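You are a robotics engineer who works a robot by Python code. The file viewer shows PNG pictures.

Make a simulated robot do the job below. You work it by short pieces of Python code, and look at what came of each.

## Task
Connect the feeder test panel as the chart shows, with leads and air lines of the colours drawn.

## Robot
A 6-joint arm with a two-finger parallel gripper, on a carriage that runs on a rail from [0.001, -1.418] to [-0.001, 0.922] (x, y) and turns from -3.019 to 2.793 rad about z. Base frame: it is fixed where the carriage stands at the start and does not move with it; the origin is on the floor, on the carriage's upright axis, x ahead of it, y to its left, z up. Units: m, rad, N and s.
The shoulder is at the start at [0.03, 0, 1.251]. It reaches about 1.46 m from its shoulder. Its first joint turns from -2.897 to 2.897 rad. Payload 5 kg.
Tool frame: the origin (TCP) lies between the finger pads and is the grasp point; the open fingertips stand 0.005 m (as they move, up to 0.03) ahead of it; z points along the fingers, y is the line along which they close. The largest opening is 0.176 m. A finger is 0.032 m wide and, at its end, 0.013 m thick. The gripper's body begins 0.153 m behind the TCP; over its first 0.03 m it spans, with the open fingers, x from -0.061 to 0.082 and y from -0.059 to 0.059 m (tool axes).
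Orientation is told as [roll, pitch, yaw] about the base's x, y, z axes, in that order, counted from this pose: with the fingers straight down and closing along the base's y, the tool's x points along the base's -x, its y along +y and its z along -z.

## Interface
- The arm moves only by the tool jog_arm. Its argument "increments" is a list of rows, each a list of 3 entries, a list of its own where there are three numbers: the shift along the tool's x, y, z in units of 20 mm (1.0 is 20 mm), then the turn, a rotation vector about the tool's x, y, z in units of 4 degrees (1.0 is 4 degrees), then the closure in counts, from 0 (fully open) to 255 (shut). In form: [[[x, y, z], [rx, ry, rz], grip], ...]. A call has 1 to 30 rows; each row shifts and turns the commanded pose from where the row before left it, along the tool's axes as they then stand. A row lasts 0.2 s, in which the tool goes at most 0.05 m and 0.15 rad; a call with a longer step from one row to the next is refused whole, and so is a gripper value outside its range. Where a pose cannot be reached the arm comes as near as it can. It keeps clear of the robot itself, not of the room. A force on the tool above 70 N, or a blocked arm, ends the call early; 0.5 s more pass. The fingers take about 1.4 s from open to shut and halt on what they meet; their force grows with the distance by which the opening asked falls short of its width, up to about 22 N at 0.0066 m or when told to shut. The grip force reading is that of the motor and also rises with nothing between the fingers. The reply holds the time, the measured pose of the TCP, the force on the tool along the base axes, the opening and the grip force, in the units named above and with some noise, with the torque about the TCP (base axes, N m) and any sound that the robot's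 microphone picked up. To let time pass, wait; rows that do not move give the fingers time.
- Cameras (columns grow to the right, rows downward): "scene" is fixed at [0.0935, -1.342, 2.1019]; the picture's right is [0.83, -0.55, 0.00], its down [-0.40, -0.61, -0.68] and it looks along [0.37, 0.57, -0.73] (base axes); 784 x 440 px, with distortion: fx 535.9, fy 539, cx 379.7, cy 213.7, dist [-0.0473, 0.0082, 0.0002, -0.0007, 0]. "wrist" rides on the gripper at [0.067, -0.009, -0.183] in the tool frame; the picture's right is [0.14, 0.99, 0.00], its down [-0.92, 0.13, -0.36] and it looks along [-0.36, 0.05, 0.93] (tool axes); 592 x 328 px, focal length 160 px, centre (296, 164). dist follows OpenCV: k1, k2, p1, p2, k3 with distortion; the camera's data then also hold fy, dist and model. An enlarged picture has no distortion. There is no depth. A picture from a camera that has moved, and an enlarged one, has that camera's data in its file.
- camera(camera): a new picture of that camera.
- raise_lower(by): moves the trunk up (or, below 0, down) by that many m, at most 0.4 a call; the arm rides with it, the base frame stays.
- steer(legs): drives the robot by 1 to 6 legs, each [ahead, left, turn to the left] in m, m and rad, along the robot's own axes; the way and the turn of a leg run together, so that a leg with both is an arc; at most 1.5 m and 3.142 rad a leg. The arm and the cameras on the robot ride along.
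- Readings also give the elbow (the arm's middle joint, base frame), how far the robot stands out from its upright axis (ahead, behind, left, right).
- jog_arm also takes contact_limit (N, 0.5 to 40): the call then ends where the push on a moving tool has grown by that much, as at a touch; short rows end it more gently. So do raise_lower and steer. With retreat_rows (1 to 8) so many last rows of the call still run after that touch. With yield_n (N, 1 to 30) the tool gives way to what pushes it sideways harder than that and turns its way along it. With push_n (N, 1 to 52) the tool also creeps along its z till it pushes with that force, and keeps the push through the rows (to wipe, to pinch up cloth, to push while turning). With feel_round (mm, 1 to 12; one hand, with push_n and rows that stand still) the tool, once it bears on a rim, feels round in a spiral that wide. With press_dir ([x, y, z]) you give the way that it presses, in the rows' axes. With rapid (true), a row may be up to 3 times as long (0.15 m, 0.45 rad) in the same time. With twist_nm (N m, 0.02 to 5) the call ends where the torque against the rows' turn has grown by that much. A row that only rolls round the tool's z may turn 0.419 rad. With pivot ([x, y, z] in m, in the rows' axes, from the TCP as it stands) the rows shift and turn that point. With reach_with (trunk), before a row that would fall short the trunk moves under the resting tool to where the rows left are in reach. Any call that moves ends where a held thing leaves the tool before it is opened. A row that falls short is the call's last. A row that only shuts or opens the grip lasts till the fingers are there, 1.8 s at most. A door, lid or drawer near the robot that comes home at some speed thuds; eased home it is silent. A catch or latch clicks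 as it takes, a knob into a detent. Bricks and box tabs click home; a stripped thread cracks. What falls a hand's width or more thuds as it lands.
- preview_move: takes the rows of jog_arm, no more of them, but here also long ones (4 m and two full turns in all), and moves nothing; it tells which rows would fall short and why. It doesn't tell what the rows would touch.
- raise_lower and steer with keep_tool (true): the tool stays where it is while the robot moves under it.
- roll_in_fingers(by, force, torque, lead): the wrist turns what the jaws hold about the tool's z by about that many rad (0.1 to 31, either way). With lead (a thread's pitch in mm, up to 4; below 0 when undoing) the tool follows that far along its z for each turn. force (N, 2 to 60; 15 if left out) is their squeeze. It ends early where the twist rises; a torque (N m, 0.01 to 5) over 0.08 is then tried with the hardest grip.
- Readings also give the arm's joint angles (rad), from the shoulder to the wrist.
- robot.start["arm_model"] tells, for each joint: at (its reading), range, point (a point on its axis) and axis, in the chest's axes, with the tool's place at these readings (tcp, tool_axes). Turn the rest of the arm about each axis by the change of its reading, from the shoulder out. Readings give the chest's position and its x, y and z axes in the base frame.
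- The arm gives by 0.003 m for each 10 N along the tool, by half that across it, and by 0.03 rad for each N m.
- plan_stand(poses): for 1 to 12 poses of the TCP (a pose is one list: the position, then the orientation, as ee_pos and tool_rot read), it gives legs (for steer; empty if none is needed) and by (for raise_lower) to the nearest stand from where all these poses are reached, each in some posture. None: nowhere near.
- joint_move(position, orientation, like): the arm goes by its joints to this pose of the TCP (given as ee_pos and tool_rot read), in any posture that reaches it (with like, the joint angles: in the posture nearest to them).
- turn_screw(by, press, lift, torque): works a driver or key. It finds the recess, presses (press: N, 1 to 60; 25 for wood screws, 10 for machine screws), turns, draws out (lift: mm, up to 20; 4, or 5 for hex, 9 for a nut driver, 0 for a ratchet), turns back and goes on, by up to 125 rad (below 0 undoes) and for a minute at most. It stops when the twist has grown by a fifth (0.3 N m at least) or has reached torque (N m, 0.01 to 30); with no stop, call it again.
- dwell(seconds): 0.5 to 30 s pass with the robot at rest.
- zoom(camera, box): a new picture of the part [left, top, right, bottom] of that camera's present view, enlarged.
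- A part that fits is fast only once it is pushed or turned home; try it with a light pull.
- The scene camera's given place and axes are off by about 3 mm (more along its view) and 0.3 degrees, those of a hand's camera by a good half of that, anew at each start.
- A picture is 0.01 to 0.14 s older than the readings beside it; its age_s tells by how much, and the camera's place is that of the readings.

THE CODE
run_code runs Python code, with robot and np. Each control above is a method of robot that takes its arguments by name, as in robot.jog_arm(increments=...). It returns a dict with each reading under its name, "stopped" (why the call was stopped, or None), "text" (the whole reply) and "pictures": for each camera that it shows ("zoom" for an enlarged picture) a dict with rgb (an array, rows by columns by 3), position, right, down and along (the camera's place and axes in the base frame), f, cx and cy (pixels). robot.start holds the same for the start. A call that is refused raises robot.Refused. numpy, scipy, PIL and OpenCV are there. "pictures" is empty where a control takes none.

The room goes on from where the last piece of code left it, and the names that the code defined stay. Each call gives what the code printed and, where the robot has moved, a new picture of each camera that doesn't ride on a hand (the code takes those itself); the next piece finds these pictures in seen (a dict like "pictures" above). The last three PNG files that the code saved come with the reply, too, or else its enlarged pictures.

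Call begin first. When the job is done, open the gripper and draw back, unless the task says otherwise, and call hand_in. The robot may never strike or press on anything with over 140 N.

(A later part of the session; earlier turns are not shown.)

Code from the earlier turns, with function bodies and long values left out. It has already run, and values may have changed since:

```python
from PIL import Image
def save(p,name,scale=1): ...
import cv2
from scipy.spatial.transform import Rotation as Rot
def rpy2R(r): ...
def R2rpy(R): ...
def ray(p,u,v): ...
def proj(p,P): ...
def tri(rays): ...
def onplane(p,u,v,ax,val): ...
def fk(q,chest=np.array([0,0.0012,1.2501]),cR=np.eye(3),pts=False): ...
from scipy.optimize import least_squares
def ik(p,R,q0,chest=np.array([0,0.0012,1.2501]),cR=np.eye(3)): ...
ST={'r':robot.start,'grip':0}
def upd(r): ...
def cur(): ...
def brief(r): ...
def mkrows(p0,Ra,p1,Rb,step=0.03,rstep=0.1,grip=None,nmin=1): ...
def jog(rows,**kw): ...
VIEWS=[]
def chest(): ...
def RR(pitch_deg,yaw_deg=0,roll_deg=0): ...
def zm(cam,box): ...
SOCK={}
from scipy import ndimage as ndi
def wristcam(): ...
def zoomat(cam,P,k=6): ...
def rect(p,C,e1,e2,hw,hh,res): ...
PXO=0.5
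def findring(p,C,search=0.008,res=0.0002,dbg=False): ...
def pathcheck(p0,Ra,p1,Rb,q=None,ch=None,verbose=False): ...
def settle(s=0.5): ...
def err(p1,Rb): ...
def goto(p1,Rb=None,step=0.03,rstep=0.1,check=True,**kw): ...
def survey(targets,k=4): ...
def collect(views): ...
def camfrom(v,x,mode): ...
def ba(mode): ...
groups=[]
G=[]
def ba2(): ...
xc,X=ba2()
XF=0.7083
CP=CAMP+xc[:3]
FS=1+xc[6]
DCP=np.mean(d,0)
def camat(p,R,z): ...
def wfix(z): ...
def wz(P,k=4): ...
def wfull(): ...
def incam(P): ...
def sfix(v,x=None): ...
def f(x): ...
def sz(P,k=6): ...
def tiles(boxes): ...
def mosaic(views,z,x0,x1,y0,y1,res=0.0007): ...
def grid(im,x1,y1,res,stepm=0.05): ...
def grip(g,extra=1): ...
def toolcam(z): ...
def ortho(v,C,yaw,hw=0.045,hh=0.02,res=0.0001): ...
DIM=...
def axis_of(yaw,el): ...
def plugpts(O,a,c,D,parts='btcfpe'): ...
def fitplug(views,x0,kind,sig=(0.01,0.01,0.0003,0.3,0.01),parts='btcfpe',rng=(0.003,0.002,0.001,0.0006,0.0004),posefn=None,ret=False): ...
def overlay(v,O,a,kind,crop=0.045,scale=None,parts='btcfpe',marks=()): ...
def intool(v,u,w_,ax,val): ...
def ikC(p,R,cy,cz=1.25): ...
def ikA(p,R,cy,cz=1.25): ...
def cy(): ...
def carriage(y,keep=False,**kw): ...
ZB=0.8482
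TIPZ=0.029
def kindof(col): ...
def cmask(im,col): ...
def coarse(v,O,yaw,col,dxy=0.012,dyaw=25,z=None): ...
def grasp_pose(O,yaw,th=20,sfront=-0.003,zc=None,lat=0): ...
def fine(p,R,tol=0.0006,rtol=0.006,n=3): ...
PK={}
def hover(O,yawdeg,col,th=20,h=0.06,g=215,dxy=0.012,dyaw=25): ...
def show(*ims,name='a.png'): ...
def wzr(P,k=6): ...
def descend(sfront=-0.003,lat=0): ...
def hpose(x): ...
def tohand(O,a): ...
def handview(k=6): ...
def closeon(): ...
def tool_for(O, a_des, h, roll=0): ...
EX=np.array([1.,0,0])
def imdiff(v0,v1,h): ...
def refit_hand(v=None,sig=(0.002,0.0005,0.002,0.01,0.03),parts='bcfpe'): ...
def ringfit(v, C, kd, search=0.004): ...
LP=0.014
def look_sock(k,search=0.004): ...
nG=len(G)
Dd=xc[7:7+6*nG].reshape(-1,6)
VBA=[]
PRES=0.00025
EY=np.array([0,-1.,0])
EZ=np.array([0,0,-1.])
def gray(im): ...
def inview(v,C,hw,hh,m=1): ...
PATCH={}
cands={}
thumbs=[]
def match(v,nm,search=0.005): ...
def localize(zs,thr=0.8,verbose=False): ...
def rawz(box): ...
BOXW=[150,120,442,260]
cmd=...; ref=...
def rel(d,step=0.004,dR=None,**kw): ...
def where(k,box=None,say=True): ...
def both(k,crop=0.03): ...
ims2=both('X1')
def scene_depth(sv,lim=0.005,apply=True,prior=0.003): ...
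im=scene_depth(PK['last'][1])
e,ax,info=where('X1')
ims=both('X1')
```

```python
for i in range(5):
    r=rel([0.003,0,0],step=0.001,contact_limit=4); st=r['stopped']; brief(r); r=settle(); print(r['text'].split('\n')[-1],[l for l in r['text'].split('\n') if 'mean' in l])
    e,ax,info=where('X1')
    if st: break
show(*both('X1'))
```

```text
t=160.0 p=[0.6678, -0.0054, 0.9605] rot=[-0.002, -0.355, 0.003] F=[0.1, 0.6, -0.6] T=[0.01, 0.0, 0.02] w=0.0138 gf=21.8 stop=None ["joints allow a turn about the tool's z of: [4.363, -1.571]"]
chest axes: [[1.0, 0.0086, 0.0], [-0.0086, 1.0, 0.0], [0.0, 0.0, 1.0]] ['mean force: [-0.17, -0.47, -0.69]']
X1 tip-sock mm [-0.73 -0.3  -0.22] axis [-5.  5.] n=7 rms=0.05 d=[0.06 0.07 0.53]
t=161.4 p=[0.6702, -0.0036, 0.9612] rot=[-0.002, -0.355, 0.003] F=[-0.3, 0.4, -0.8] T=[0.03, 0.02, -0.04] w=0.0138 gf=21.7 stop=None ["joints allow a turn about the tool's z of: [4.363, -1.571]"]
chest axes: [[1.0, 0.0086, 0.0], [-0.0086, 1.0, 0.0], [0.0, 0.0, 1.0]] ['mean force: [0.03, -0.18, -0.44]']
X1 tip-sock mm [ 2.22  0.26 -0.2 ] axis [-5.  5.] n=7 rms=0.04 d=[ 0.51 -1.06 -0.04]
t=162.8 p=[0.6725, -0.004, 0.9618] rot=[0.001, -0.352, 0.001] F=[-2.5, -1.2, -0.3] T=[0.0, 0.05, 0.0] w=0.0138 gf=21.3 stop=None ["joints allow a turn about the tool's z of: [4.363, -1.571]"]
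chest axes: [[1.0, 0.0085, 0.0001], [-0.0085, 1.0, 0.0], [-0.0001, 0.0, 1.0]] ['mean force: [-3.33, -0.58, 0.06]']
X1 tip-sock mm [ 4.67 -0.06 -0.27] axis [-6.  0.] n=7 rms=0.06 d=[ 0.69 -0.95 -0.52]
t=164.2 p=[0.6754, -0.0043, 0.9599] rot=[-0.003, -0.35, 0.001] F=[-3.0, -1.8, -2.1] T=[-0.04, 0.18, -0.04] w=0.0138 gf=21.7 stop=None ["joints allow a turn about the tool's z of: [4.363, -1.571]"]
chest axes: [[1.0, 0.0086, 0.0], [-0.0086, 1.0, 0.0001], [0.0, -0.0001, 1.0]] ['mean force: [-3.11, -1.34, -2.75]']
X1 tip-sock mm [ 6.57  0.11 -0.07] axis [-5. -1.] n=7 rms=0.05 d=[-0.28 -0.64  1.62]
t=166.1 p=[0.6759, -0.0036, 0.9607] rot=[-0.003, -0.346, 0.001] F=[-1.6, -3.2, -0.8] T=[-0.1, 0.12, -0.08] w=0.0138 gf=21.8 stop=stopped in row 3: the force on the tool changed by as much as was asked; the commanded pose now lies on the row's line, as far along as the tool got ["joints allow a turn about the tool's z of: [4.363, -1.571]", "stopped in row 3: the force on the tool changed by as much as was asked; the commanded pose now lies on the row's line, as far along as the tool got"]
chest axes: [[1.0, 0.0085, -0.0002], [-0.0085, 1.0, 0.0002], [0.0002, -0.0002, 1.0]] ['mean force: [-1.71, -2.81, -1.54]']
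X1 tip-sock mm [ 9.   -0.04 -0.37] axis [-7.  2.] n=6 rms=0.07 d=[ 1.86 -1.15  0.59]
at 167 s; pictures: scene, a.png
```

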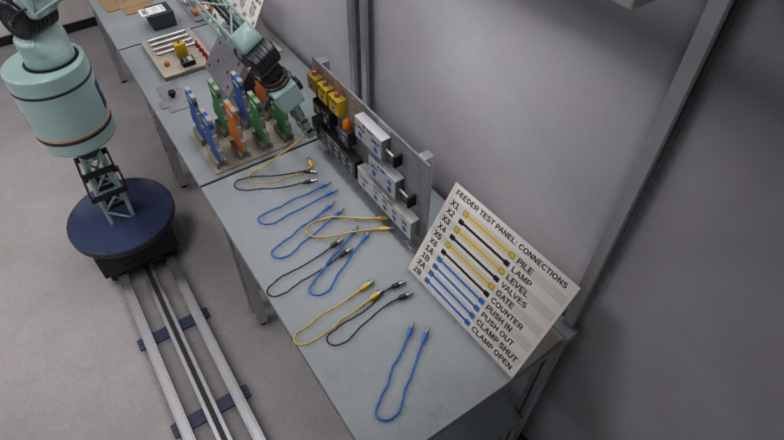

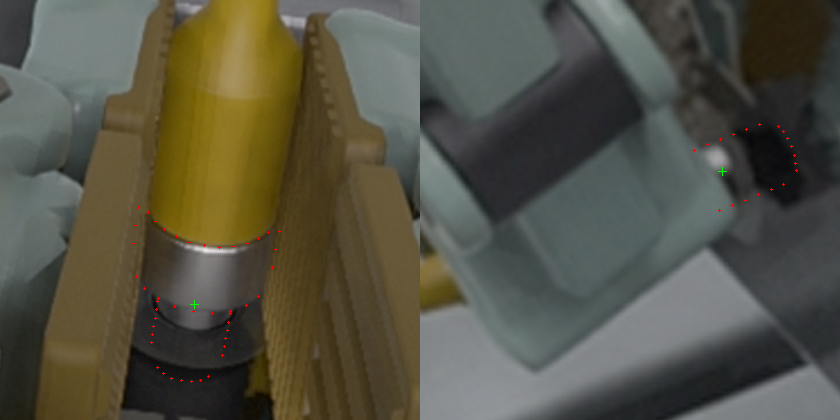

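```python
def meanF(r): 
    return np.array(r.get('mean force',r['contact_force']))
for i in range(4):
    r=rel([0.003,0,0],step=0.001,contact_limit=15); st=r['stopped']; brief(r); r=settle(); print(meanF(r),[l for l in r['text'].split('\n') if 'ound' in l or 'click' in l])
    e,ax,info=where('X1')
    if st or meanF(r)[0]<-12: break
show(*both('X1'))
```

```text
t=167.7 p=[0.6785, -0.0036, 0.9605] rot=[-0.005, -0.349, 0.005] F=[-9.5, -2.7, -2.8] T=[-0.25, 0.2, -0.16] w=0.0138 gf=21.3 stop=None ["joints allow a turn about the tool's z of: [4.363, -1.571]"]
[-7.76 -2.67 -2.64] []
X1 tip-sock mm [ 9.61  0.1  -0.13] axis [-5.  1.] n=6 rms=0.05 d=[-0.39 -1.19  0.98]
t=169.0 p=[0.6793, -0.0047, 0.961] rot=[-0.001, -0.349, 0.007] F=[-10.8, -2.0, -1.4] T=[-0.03, 0.3, -0.02] w=0.0138 gf=21.3 stop=None ["joints allow a turn about the tool's z of: [4.363, -1.571]"]
[-11.78  -0.92  -0.61] []
X1 tip-sock mm [10.12  0.15 -0.01] axis [-1. -3.] n=6 rms=0.05 d=[-0.58 -0.17  0.66]
t=170.5 p=[0.6832, -0.0038, 0.9617] rot=[-0.002, -0.349, 0.007] F=[-9.3, -0.9, -4.0] T=[-0.02, 0.36, -0.01] w=0.0138 gf=21.6 stop=None ["joints allow a turn about the tool's z of: [4.363, -1.571]", 'heard: snap']
[-9.73 -0.76 -2.97] []
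X1 tip-sock mm [14.62  0.05 -0.21] axis [-4. -3.] n=6 rms=0.06 d=[ 0.12 -1.12 -0.24]
t=171.9 p=[0.6833, -0.0038, 0.9618] rot=[-0.001, -0.344, 0.004] F=[-16.6, -1.7, -2.4] T=[-0.02, 0.46, -0.03] w=0.0138 gf=21.7 stop=None ["joints allow a turn about the tool's z of: [4.363, -1.571]"]
[-17.04  -1.55  -3.19] []
X1 tip-sock mm [14.44  0.11 -0.13] axis [-4. -8.] n=6 rms=0.05 d=[-0.03 -1.19 -0.06]
at 172 s; pictures: scene, a.png
```

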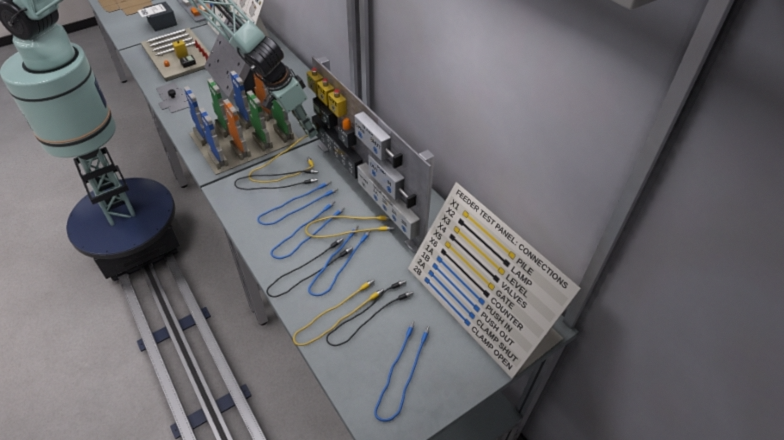

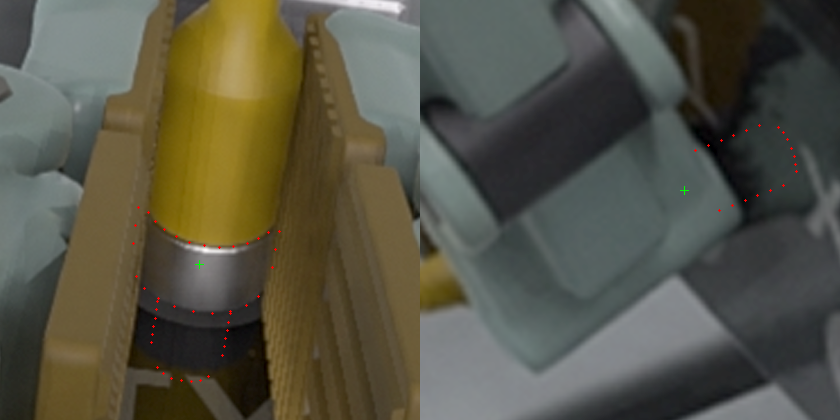

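```python
for i in range(8):
    r=rel([-0.002,0,0],step=0.001); r=settle(); F=meanF(r); print(F,r.get('heard'))
    if F[0]>2.0: break
e,ax,info=where('X1')
r=rel([0.001,0,0],step=0.001); r=settle(); print(meanF(r))
r=grip(220); brief(r)
p,R=cur(); r=rel(-R[:,2]*0.035+[-0.005,0,0],step=0.008,contact_limit=5); brief(r)
r=rel([-0.03,0,0.05],step=0.015); settle()
z=rawz(BOXW); pv,Rv,info=localize([z]); print(info)
z=zoomat('wrist',SOCK['X1']-EX*0.012,6); z['f0']=z['f']; v=camat(pv,Rv,z)
x,q=fitplug([v],np.r_[SOCK['X1'],0,0],'e',sig=(0.003,0.0005,0.0003,0.05,0.03),parts='btc'); print(x[:3]-SOCK['X1'],x[3:],q)
show(overlay(v,x[:3],axis_of(*x[3:]),'e',parts='btcf'),wfull()['rgb']); save(sz([0.55,-0.05,0.88],3.5),'c.png',1.2)
```

```text
[-13.15  -1.13  -3.39] None
[-6.56 -2.4  -1.55] None
[-2.06 -2.27 -0.99] None
[ 2.14 -1.94 -2.91] None
X1 tip-sock mm [14.29  0.21  0.1 ] axis [-2.  7.] n=6 rms=0.04 d=[-0.27 -1.14 -0.03]
[-0.48 -0.55 -2.25]
t=178.8 p=[0.6833, -0.005, 0.9614] rot=[0.0, -0.355, 0.008] F=[0.1, -0.2, -0.1] T=[-0.04, -0.01, 0.02] w=0.0236 gf=0.1 stop=None ['mean force: [-0.51, 0.03, -1.01]', "joints allow a turn about the tool's z of: [4.363, -1.571]"]
t=180.8 p=[0.6653, -0.0047, 0.9936] rot=[0.0, -0.357, 0.008] F=[0.1, 0.2, -1.1] T=[-0.02, 0.0, 0.0] w=0.0236 gf=0.1 stop=None ["joints allow a turn about the tool's z of: [4.363, -1.571]"]
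{'n': 11, 'rms': 0.05, 'd': array([ 0.76, -0.84,  0.86]), 'dr': array([-0.2, -0.1, -0.4]), 'names': ['X6r', 'X6l', 'X5r', 'X5l', 'X4r', 'X4l', 'X3r', 'X3l', 'X1l', 'SB1', 'SB2']}
[-0.0001  0.0001  0.    ] [ 0.0049 -0.0114] {'rms': 0.0036378478478195503, 'n': 35, 'N': 35}
at 183 s; pictures: scene, a.png, c.png
```

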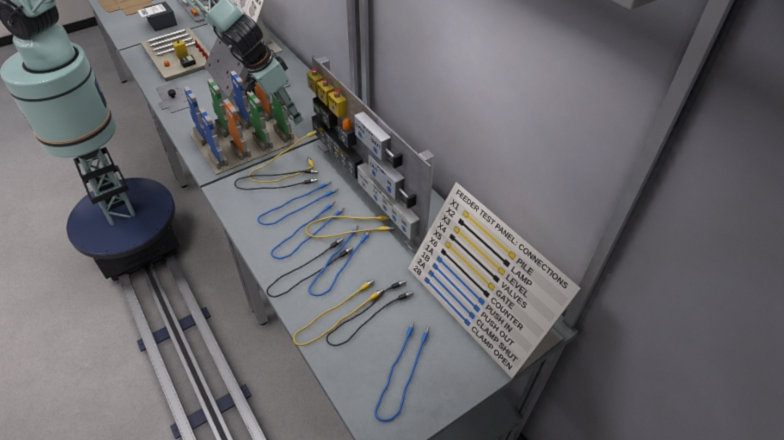

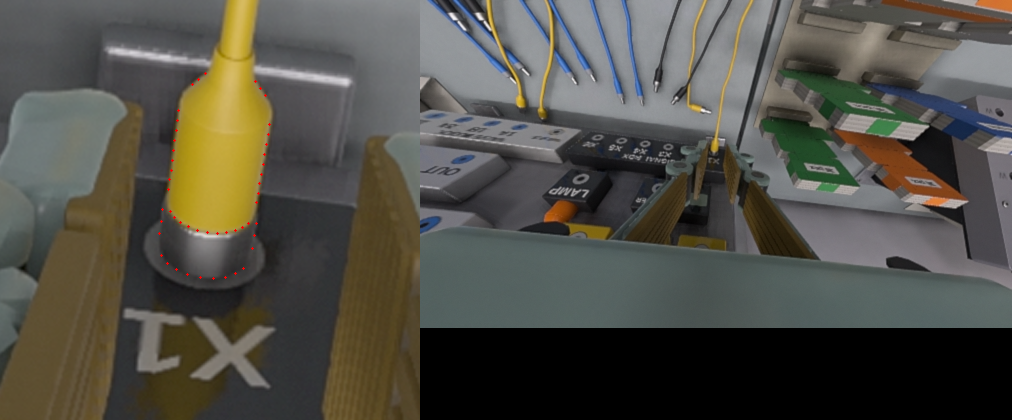

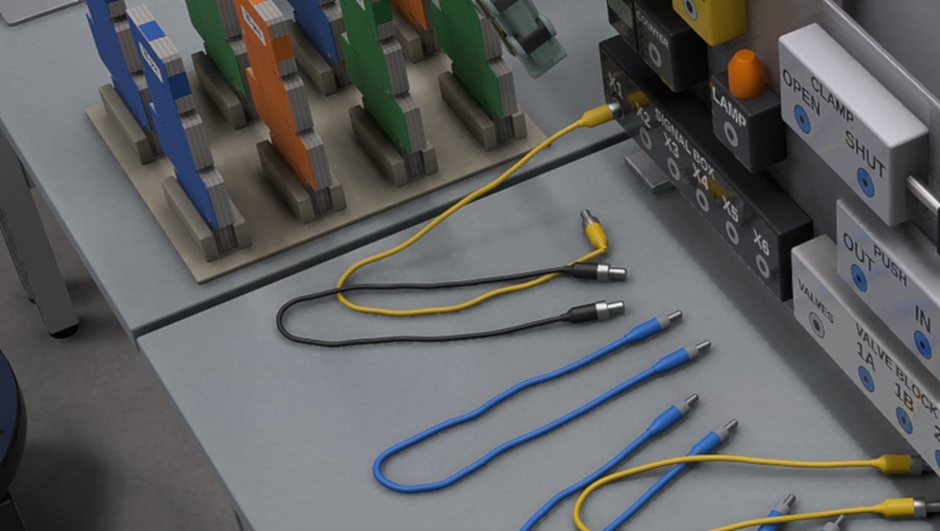

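```python
DONE={'X1':'y'}
def stand(y,lo=0.70,hi=0.86,want=0.78,keep=False):
    off=cy()-y
    if not(lo<=off<=hi): carriage(y+want,keep=keep)
def travel(p,R,step=0.03,**kw):
    # carriage first (the tool rides along), then the arm
    p=np.asarray(p,float); p0,Ra=cur(); off0=cy()-p0[1]
    if not(0.70<=cy()-p[1]<=0.86):
        carriage(p[1]+0.78)
    return goto(p,R,step=step,**kw)
CORNER=np.array([0.016,0,TIPZ]); HAX={'e':0.0058,'a':0.0048}
def descend(sfront=-0.003,lat=0):
    x=PK['x']; kd=PK['kd']; th=PK['th']
    gp,gR=grasp_pose(x[:3],x[3],th,sfront,lat=lat)
    goto(gp+[0,0,0.020],gR,step=0.015); settle()
    if np.linalg.norm(err(gp,gR)[1])>0.008: goto(gp+[0,0,0.020],gR,check=False); settle()
    v=wzr(x[:3]-axis_of(x[3],0)*0.01,5); x,q=fitplug([v],x,kd,sig=(0.003,0.003,0.0005,0.05,0.01),rng=(0.003,0.002,0.001,0.0006,0.0004)); PK['x']=x
    gp,gR=grasp_pose(x[:3],x[3],th,sfront,lat=lat); PK['gp']=gp; PK['gR']=gR
    im=overlay(v,x[:3],axis_of(*x[3:]),kd); print('refit',x[:3],np.degrees(x[3:]).round(1),q)
    p,R=cur(); d=gp-p
    rel([d[0],d[1],-0.004],dR=gR@R.T)
    r=rel([0,0,d[2]+0.004+0.004],step=0.004,contact_limit=4)
    if r['stopped']: brief(r); print('EARLY CONTACT',err(gp,gR)); return im,False
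    r=rel([0,0,-0.009],step=0.001,contact_limit=2.5); r2=settle()
    print('down',bool(r['stopped']),(err(gp,gR)[0]*1000).round(1),r2['mean force'])
    return im,bool(r['stopped'])
def fit_on_touch(h0,v,parts='bcfpe',hax=None,side=0.0005):
    kd=PK['kd']; p,R=cur(); up=R.T@[0,0,1]; o,b=hpose(h0); hax=HAX[kd] if hax is None else hax
    o=o+up*(hax-up@(o-CORNER))
    def pf(y): return hpose(np.r_[o+b*y[0]+np.array([0,1,0])*y[1]+up*y[2],h0[3]+y[3],h0[4]+y[4]])
    y,q=fitplug([v],np.zeros(5),kd,sig=(0.003,0.002,0.00005,0.03,0.003),posefn=pf,parts=parts,rng=(0.003,0.002,0.001,0.0006,0.0004))
    O,a=pf(y); h=np.r_[O,h0[3]+y[3],h0[4]+y[4]]
    return h,q,float((np.array([-0.016,0,TIPZ])-O)@a)
def closeon(sfront=-0.003):
    x=PK['x']; kd=PK['kd']; h=tohand(x[:3],axis_of(x[3],0)); v=handview()
    h,q,sf=fit_on_touch(h,v,parts='btcfpe'); print('open: front corner',round(sf*1000,1),'lateral',round(h[1]*1000,1),'side',round(np.degrees(h[3]),1),q)
    if abs(sf-sfront)>0.001:
        a=axis_of(x[3],0); rel([0,0,0.002]); rel(a*(sfront-sf)); r=rel([0,0,-0.005],step=0.001,contact_limit=2.5); settle()
        h[:3]-=hpose(h)[1]*(sfront-sf)
    r=grip(255,extra=2); r=settle(); print('closed',r['gripper_width'],r['gripper_force'],r['mean force'])
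    h[1]=0.0005;h[3]=-0.005; v=handview()
    h,q,sf=fit_on_touch(h,v,parts='cfpe'); PK['h']=h; PK['hv']=v; print('in hand',h[:3],np.degrees(h[3:]).round(1),'front corner',round(sf*1000,1),q)
    return overlay(v,*hpose(h),kd,parts='bcfpe')
def pick(O,yawdeg,col,th=20,g=215,lat=0,**kw):
    im0=hover(O,yawdeg,col,th=th,g=g,**kw); im1,ok=descend(lat=lat)
    if not ok: show(im0,im1); return False
    im2=closeon(); show(im0,im1,im2); return True
goto([0.58,-0.03,1.10],RR(20))
travel([0.60,-0.21,1.05],RR(20))
pick([0.652,-0.213],2,'b')
```

```text
plug [ 0.6558 -0.2131  0.8539] yaw 2.5 el -0.1 score 0.98 {'rms': 0.09771990988683428, 'n': 67, 'N': 69}
refit [ 0.6552 -0.2129  0.8535] [ 2.6 -0.1] {'rms': 0.06916204799866905, 'n': 66, 'N': 69}
down True [ 0.6 -0.3  1.8] [0.02, 0.17, 0.21]
open: front corner -2.0 lateral -0.7 side 0.0 {'rms': 0.05861562426795606, 'n': 62, 'N': 69}
closed 0.0119 21.6 [-0.31, -0.15, 0.06]
in hand [-0.0159  0.0008  0.0354] [ 0.3 19.9] front corner -2.1 {'rms': 0.06551006056839734, 'n': 43, 'N': 45}
at 195 s; pictures: scene, a.png
```

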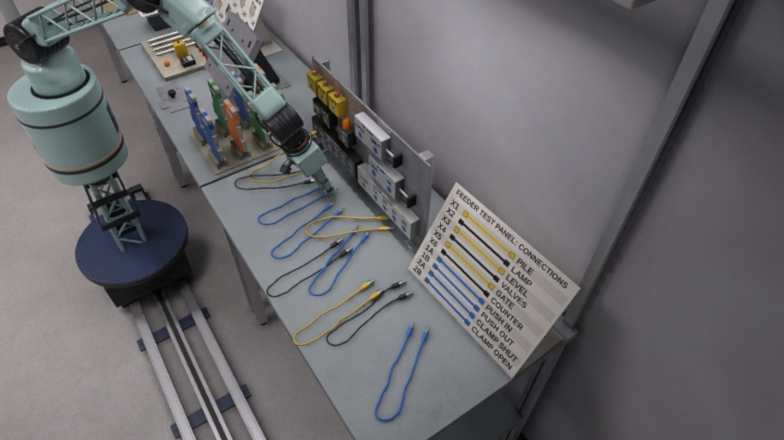

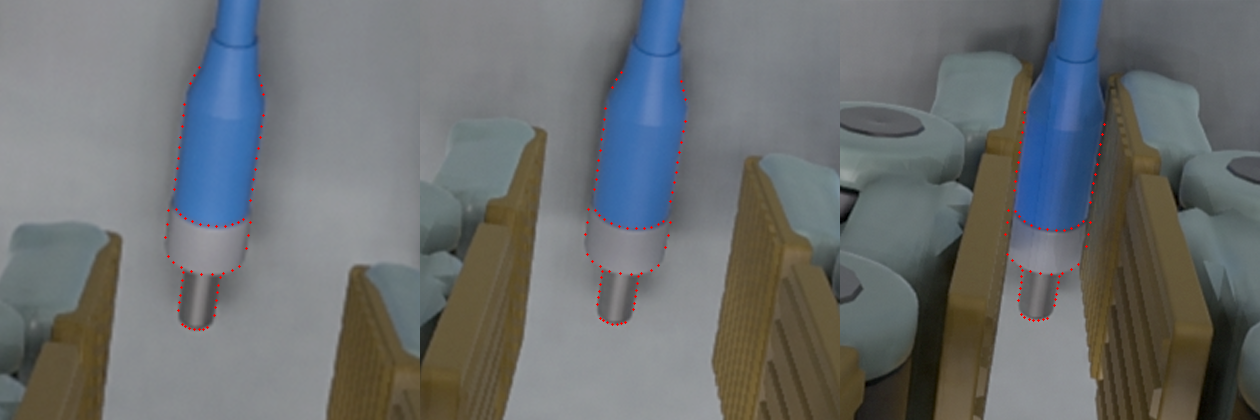

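```python
goto([0.56,-0.19,1.20],RR(20),step=0.015); settle(); s1=zm('scene',[150,0,480,300]); 
goto([0.54,-0.19,1.50],RR(20),step=0.015); r=settle(1.5); brief(r); print(r['elbow']); s2=zm('scene',[150,0,480,300])
show(s1['rgb'],s2['rgb']); h,v=refit_hand(parts='cfpe'); show(wfull()['rgb'],overlay(v,*hpose(PK['h']),'a',parts='cfpe'),name='b.png')
```

```text
t=208.5 p=[0.5402, -0.1884, 1.4996] rot=[0.0, -0.355, 0.002] F=[-0.6, -1.0, -0.2] T=[-0.01, -0.01, 0.0] w=0.0119 gf=21.7 stop=None ['mean force: [-0.28, -0.08, -0.21]']
[0.2075, 0.2319, 1.7731]
hand fit [-0.0164  0.0008  0.0372] [ 0.3 21.7] {'rms': 0.07517581962502468, 'n': 44, 'N': 45}
at 209 s; pictures: scene, a.png, b.png
```

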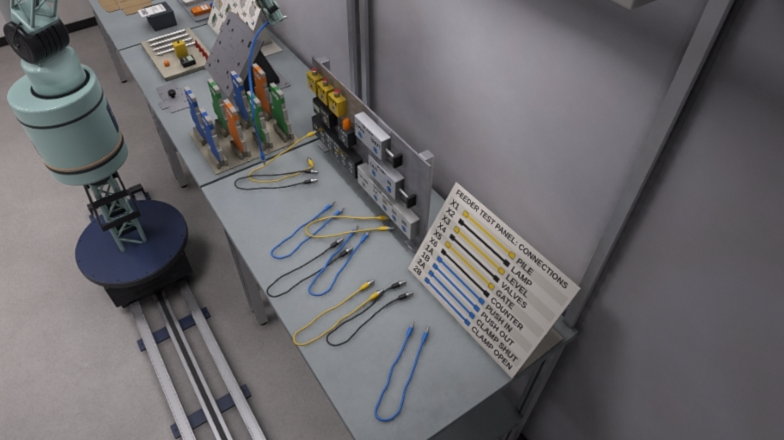

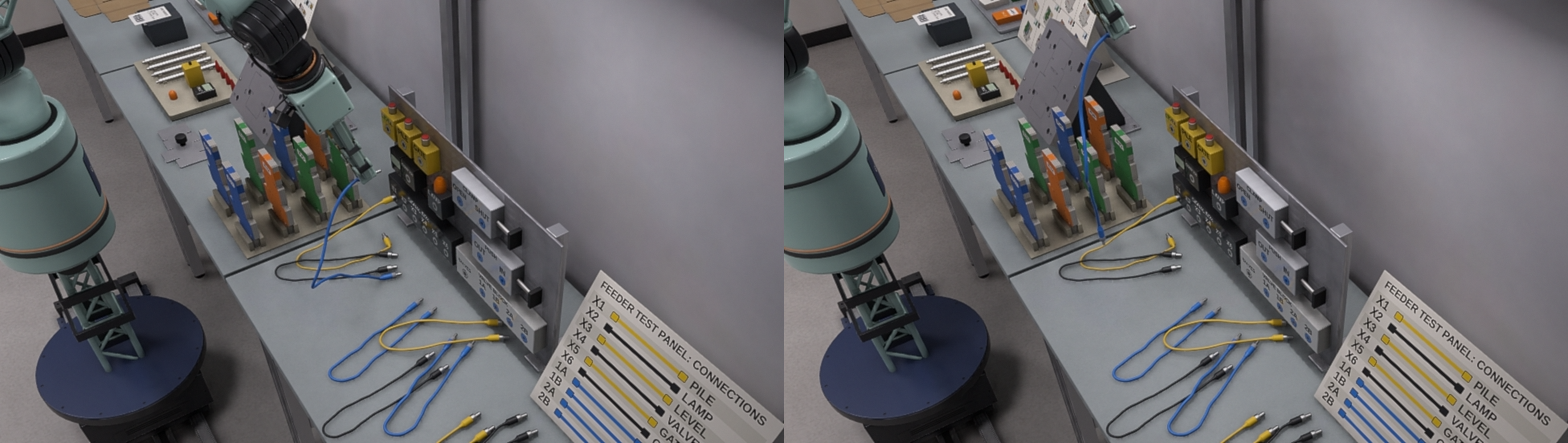

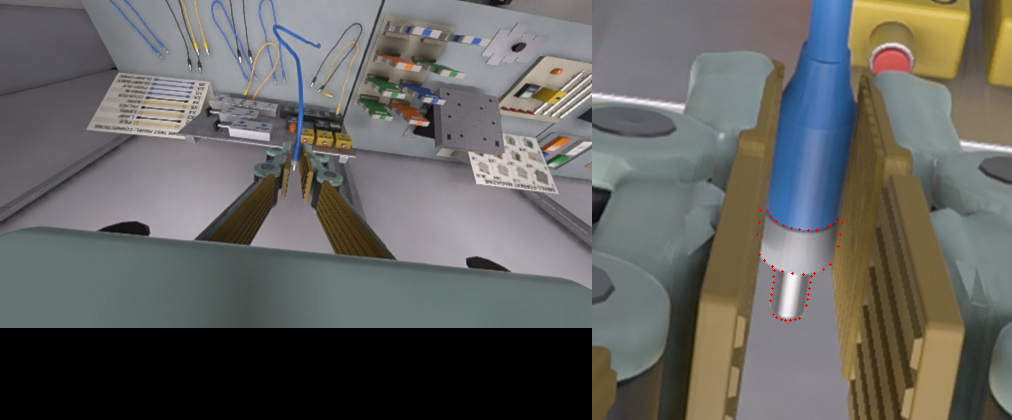

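```python
carriage(cy()-0.70); goto([0.60,-0.92,1.47],RR(20),step=0.01); r=settle(2.0); brief(r)
w=wfull(); s1=sz([0.5,-0.88,0.95],2.2); show(s1['rgb'],w['rgb'])
```

```text
t=218.0 p=[0.6005, -0.9195, 1.4687] rot=[0.0, -0.345, 0.003] F=[0.0, 1.2, 0.0] T=[0.01, 0.0, -0.03] w=0.0119 gf=22.2 stop=None ['mean force: [-0.1, 0.24, -0.39]']
at 219 s; pictures: scene, a.png
```

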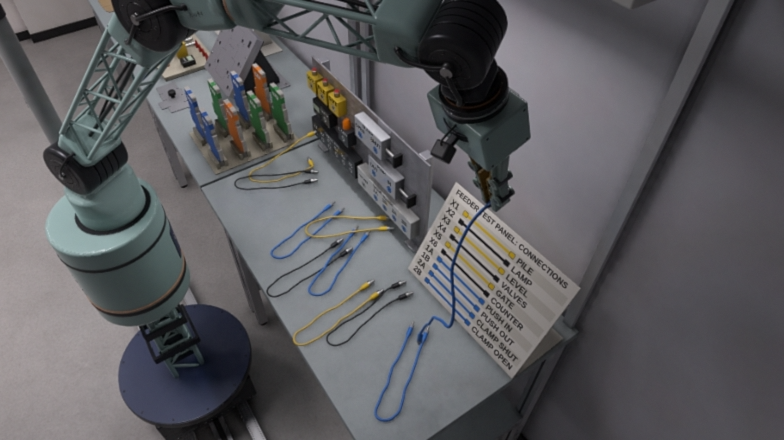

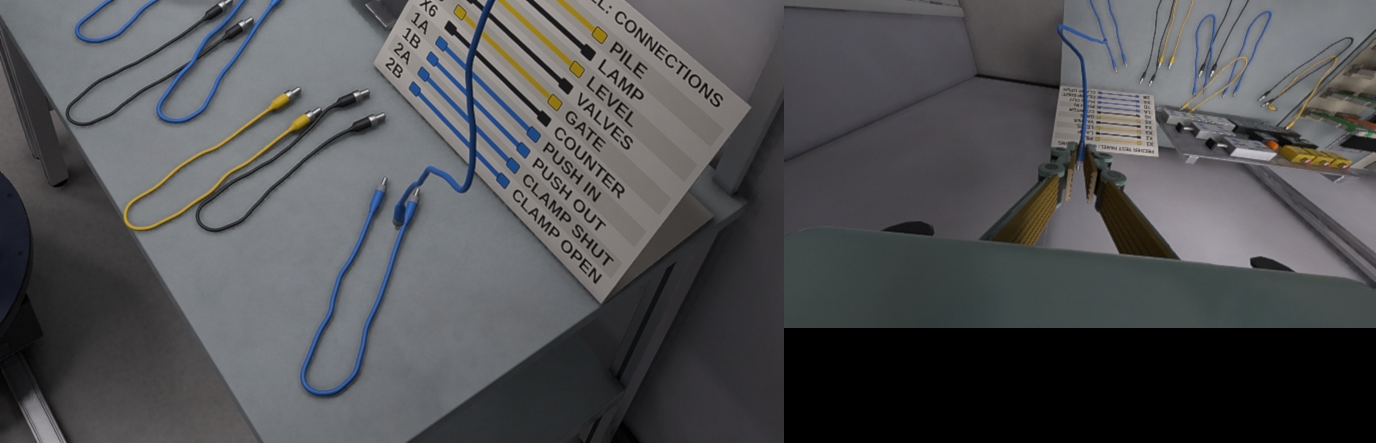

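```python
print(tri([ray(s1,398,222),ray(w,1107-784,47)]))
print(tri([ray(s1,465,190),ray(w,1060-784,30)]))
for uv in [(440,430),(600,306),(378,68),(140,230),(258,438)]: print(onplane(s1,*uv,2,ZB))
```

```text
(array([ 0.5202, -0.8614,  0.9653]), [0.0016440406381315318, 0.0016440406381314616])
(array([ 0.4874, -0.9807,  1.2302]), [0.0022200979640296654, 0.0022200979640297092])
[ 0.4544 -1.0335  0.8482]
[ 0.6916 -1.0239  0.8482]
[ 0.6766 -0.6107  0.8482]
[ 0.299  -0.6488  0.8482]
[ 0.2892 -0.9342  0.8482]
at 219 s; pictures: none, as the robot has not moved
```

```python
def setdown(g=215,up=0.08):
    p,R=cur(); dz=(p+R@CORNER)[2]-ZB
    if dz>0.012: rel([0,0,-(dz-0.010)],step=0.006,contact_limit=5)
    r=rel([0,0,-0.016],step=0.0015,contact_limit=3); settle(); print('set down',bool(r['stopped']),cur()[0])
    grip(g); rel([0,0,0.02],step=0.005); rel([0,0,up-0.02],step=0.02)
goto([0.54,-0.86,1.38],RR(20),step=0.01); settle(1.5)
goto([0.50,-0.87,1.25],RR(20),step=0.01); s1=sz([0.5,-0.88,0.9],2.6)
goto([0.50,-0.90,1.08],RR(20),step=0.01); s2=sz([0.5,-0.88,0.9],2.6)
show(s1['rgb'],s2['rgb'])
```

```text
at 233 s; pictures: scene, a.png
```

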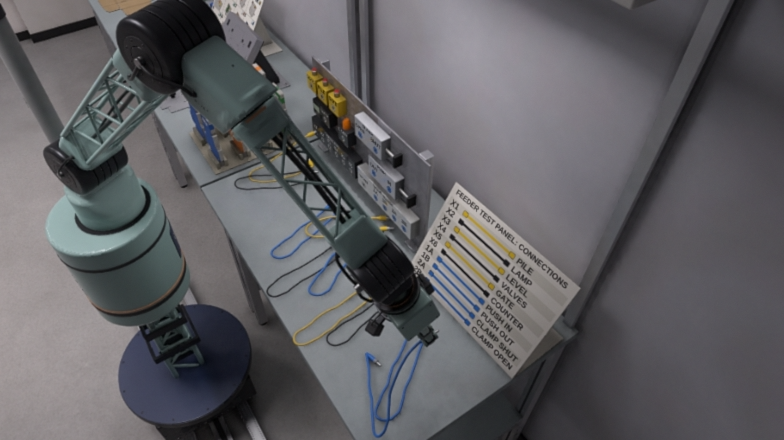

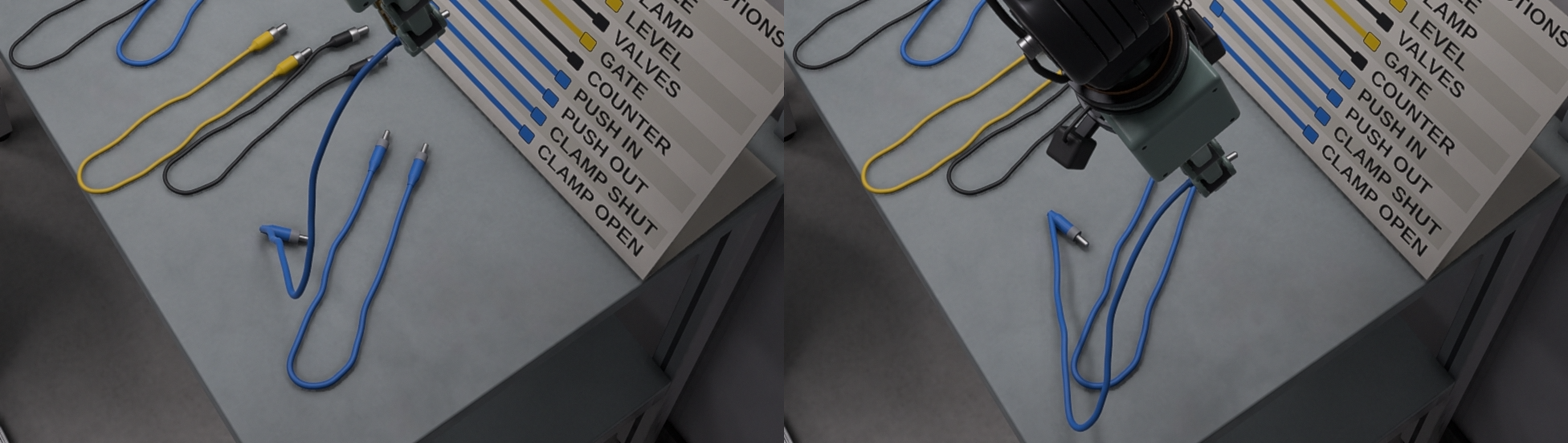

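```python
goto([0.56,-0.89,0.97],RR(20,10),step=0.01); goto([0.595,-0.885,0.895],RR(20,15),step=0.01); setdown()
PARK={'B1':None}
goto([0.56,-0.86,1.10],RR(20)); travel([0.56,-0.28,1.08],RR(20,10))
s1=sz([0.5,-0.88,0.86],3.2); save(s1,'b.png')
pick([0.617,-0.260],12,'b')
```

```text
set down True [ 0.595  -0.8858  0.8832]
plug [ 0.6163 -0.261   0.8539] yaw 15.7 el -0.2 score 0.98 {'rms': 0.09240871548768281, 'n': 65, 'N': 69}
refit [ 0.6188 -0.2603  0.8536] [15.9 -0.3] {'rms': 0.07635116785132033, 'n': 64, 'N': 69}
down True [-1.8 -1.3  2. ] [-0.7, 0.43, 0.68]
open: front corner -1.3 lateral 0.1 side -0.3 {'rms': 0.0038083219280216083, 'n': 65, 'N': 69}
closed 0.0119 21.8 [-0.2, 0.25, 0.14]
in hand [-0.0176  0.0008  0.0362] [ 0.2 20.2] front corner -4.0 {'rms': 0.06365743566993375, 'n': 43, 'N': 45}
at 265 s; pictures: scene, b.png, a.png
```

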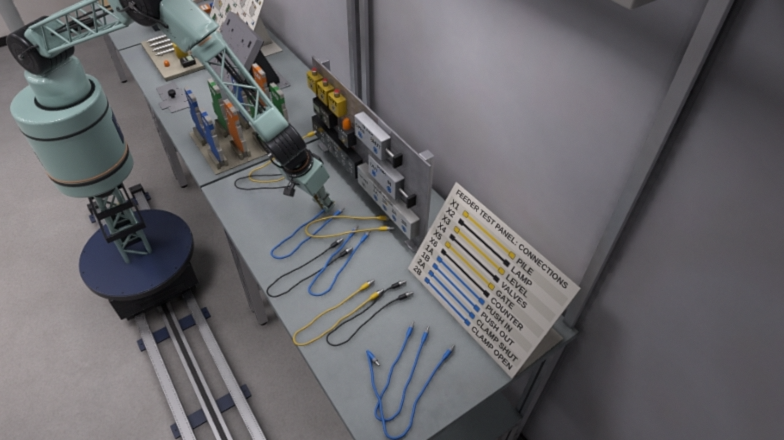

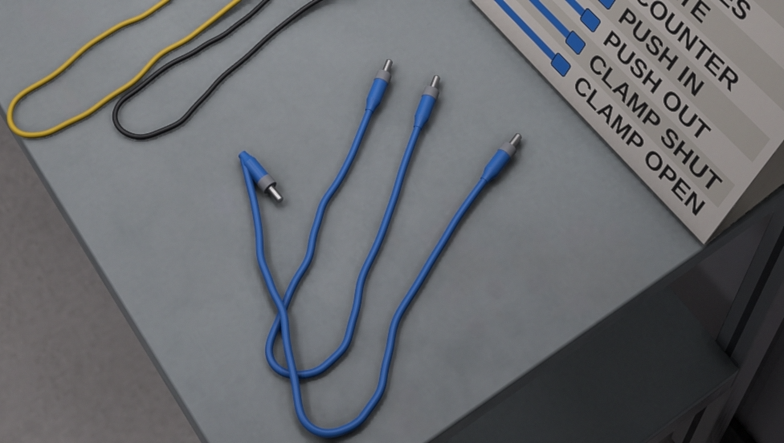

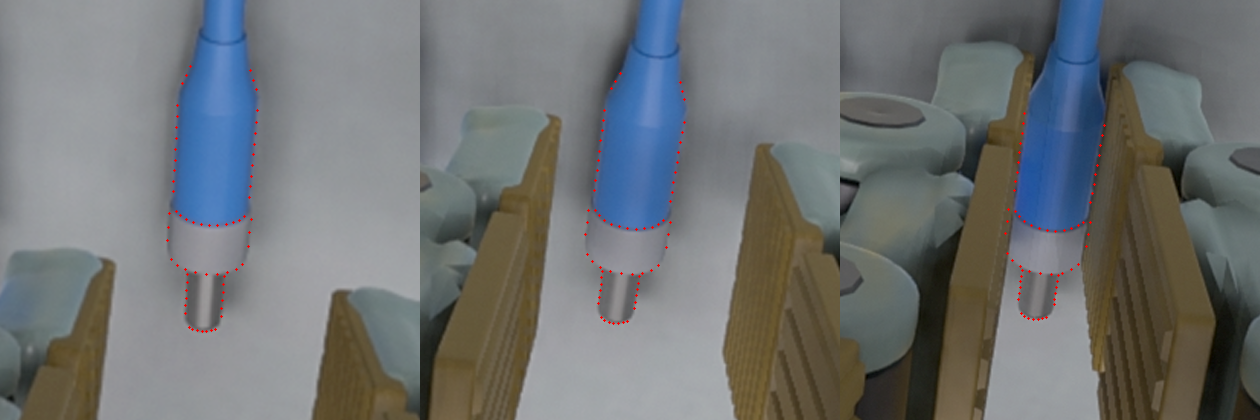

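```python
goto([0.56,-0.24,0.98],RR(20,10),step=0.01)
goto([0.38,-0.25,1.20],RR(20,0),step=0.015); s1=sz([0.5,-0.33,0.9],3)
goto([0.30,-0.30,1.36],RR(20,0),step=0.01); settle(); s2=sz([0.5,-0.33,0.9],3); brief(ST['r'])
show(s1['rgb'],s2['rgb'])
```

```text
t=277.2 p=[0.2994, -0.3, 1.3591] rot=[-0.002, -0.348, 0.003] F=[0.4, 0.7, -0.3] T=[0.0, 0.0, -0.01] w=0.0119 gf=21.1 stop=None ['mean force: [-0.1, -0.32, -0.2]']
at 278 s; pictures: scene, a.png
```

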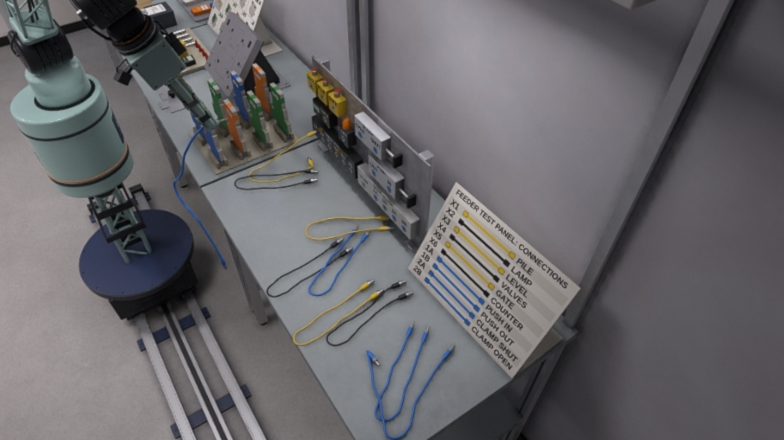

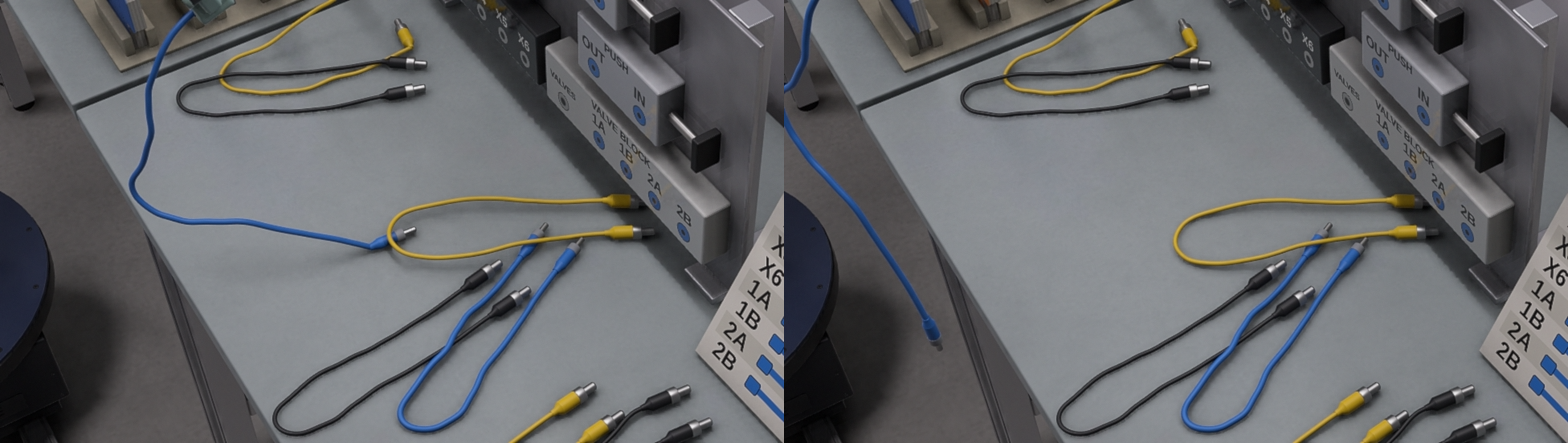

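```python
goto([0.32,-0.30,1.50],RR(20,0),step=0.015); goto([0.52,-0.28,1.50],RR(20,0),step=0.01)
carriage(cy()-0.55); goto([0.55,-0.85,1.46],RR(20),step=0.01); r=settle(2.0)
w=wfull(); s1=sz([0.5,-0.88,0.95],2.2); show(s1['rgb'],w['rgb'])
```

```text
at 296 s; pictures: scene, a.png
```

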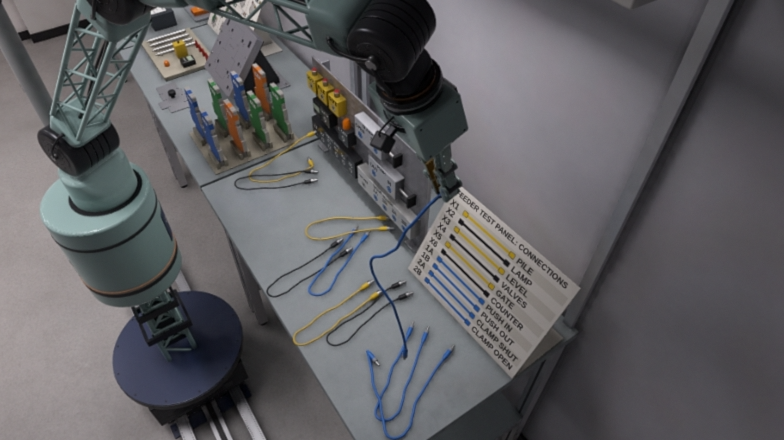

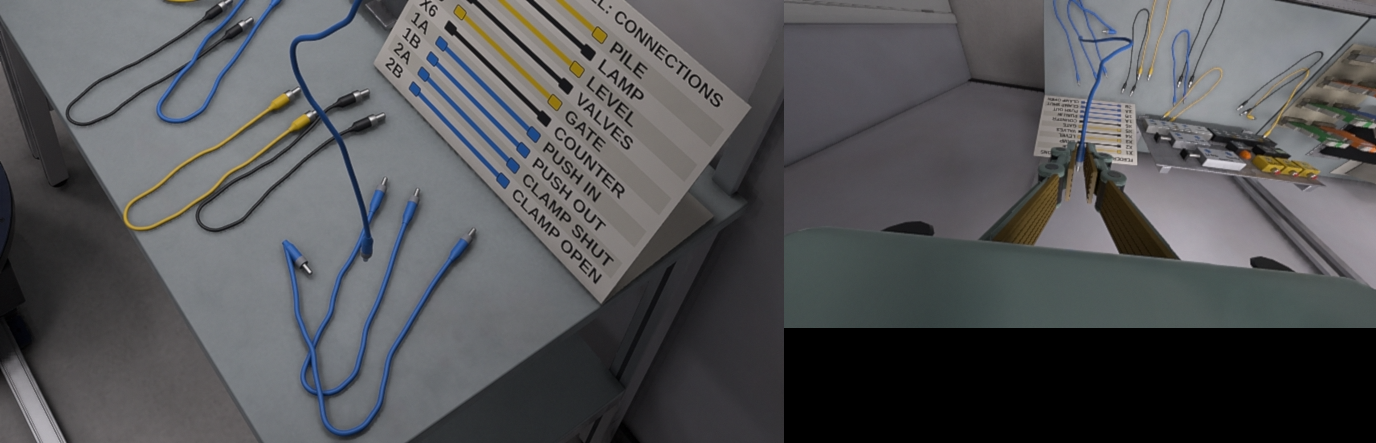

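```python
goto([0.64,-0.93,1.39],RR(20),step=0.008); settle(2)
goto([0.62,-0.93,1.35],RR(20),step=0.006)
goto([0.50,-0.90,1.24],RR(20),step=0.01); s1=sz([0.5,-0.88,0.9],2.6)
goto([0.45,-0.82,1.08],RR(20,10),step=0.01); s2=sz([0.5,-0.88,0.9],2.6)
show(s1['rgb'],s2['rgb'])
```

```text
at 313 s; pictures: scene, a.png
```

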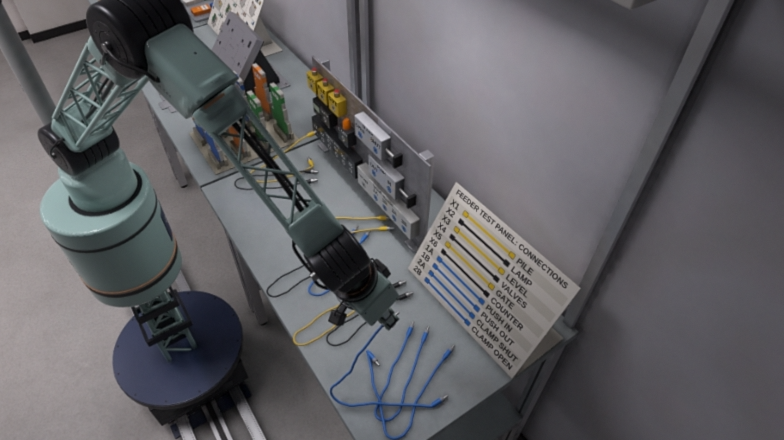

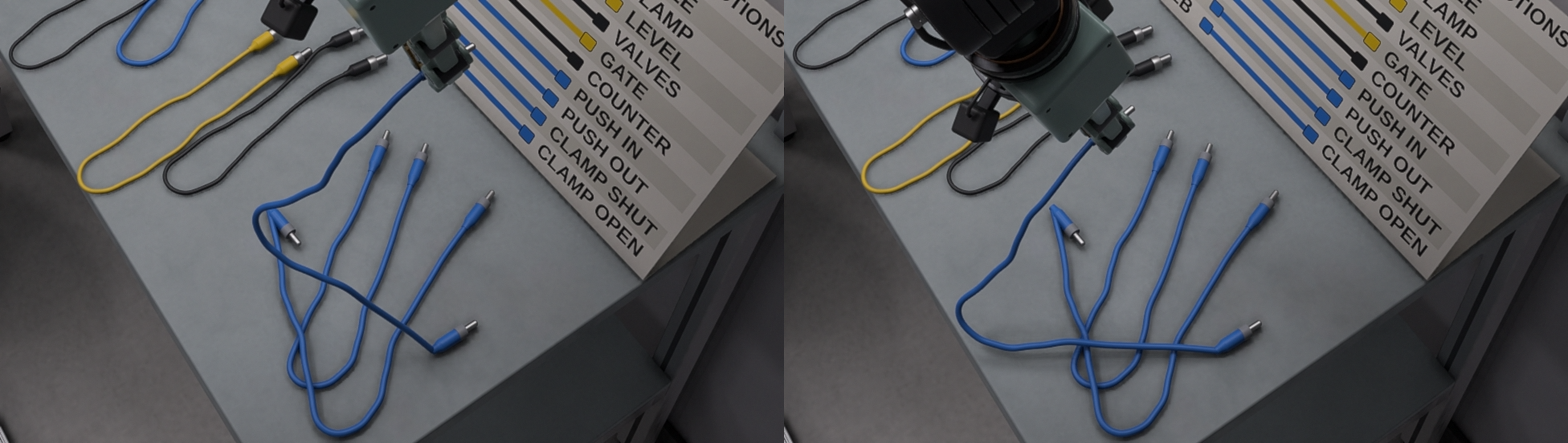

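```python
goto([0.49,-0.76,0.96],RR(20,20),step=0.01); goto([0.495,-0.748,0.895],RR(20,20),step=0.01); setdown()
goto([0.48,-0.75,1.12],RR(20)); travel([0.47,-0.2,1.10],RR(15)); settle()
TB2=[[110,0,306,108],[286,0,482,108],[110,70,306,178],[286,70,482,178]]
def benchmap(y0,y1,x0=0.28,x1=0.72,res=0.0007,z=0.853,name='a.png',views=None):
    vs=tiles(TB2) if views is None else views
    Image.fromarray(grid(mosaic(vs,z,x0,x1,y0,y1,res),x1,y1,res)).save(name); return vs
def scenemap(y0=-1.05,y1=0.1,x0=0.27,x1=0.73,res=0.0008,name='a.png',k=3.2):
    ys=np.arange(y1-0.15,y0+0.05,-0.27); vs=[sz([0.5,y,0.85],k) for y in ys]
    Image.fromarray(grid(mosaic(vs,0.853,x0,x1,y0,y1,res),x1,y1,res)).save(name); return vs
benchmap(-0.6,0.1); scenemap(name='b.png');
```

```text
set down True [ 0.4933 -0.7471  0.8835]
at 332 s; pictures: scene, a.png, b.png
```

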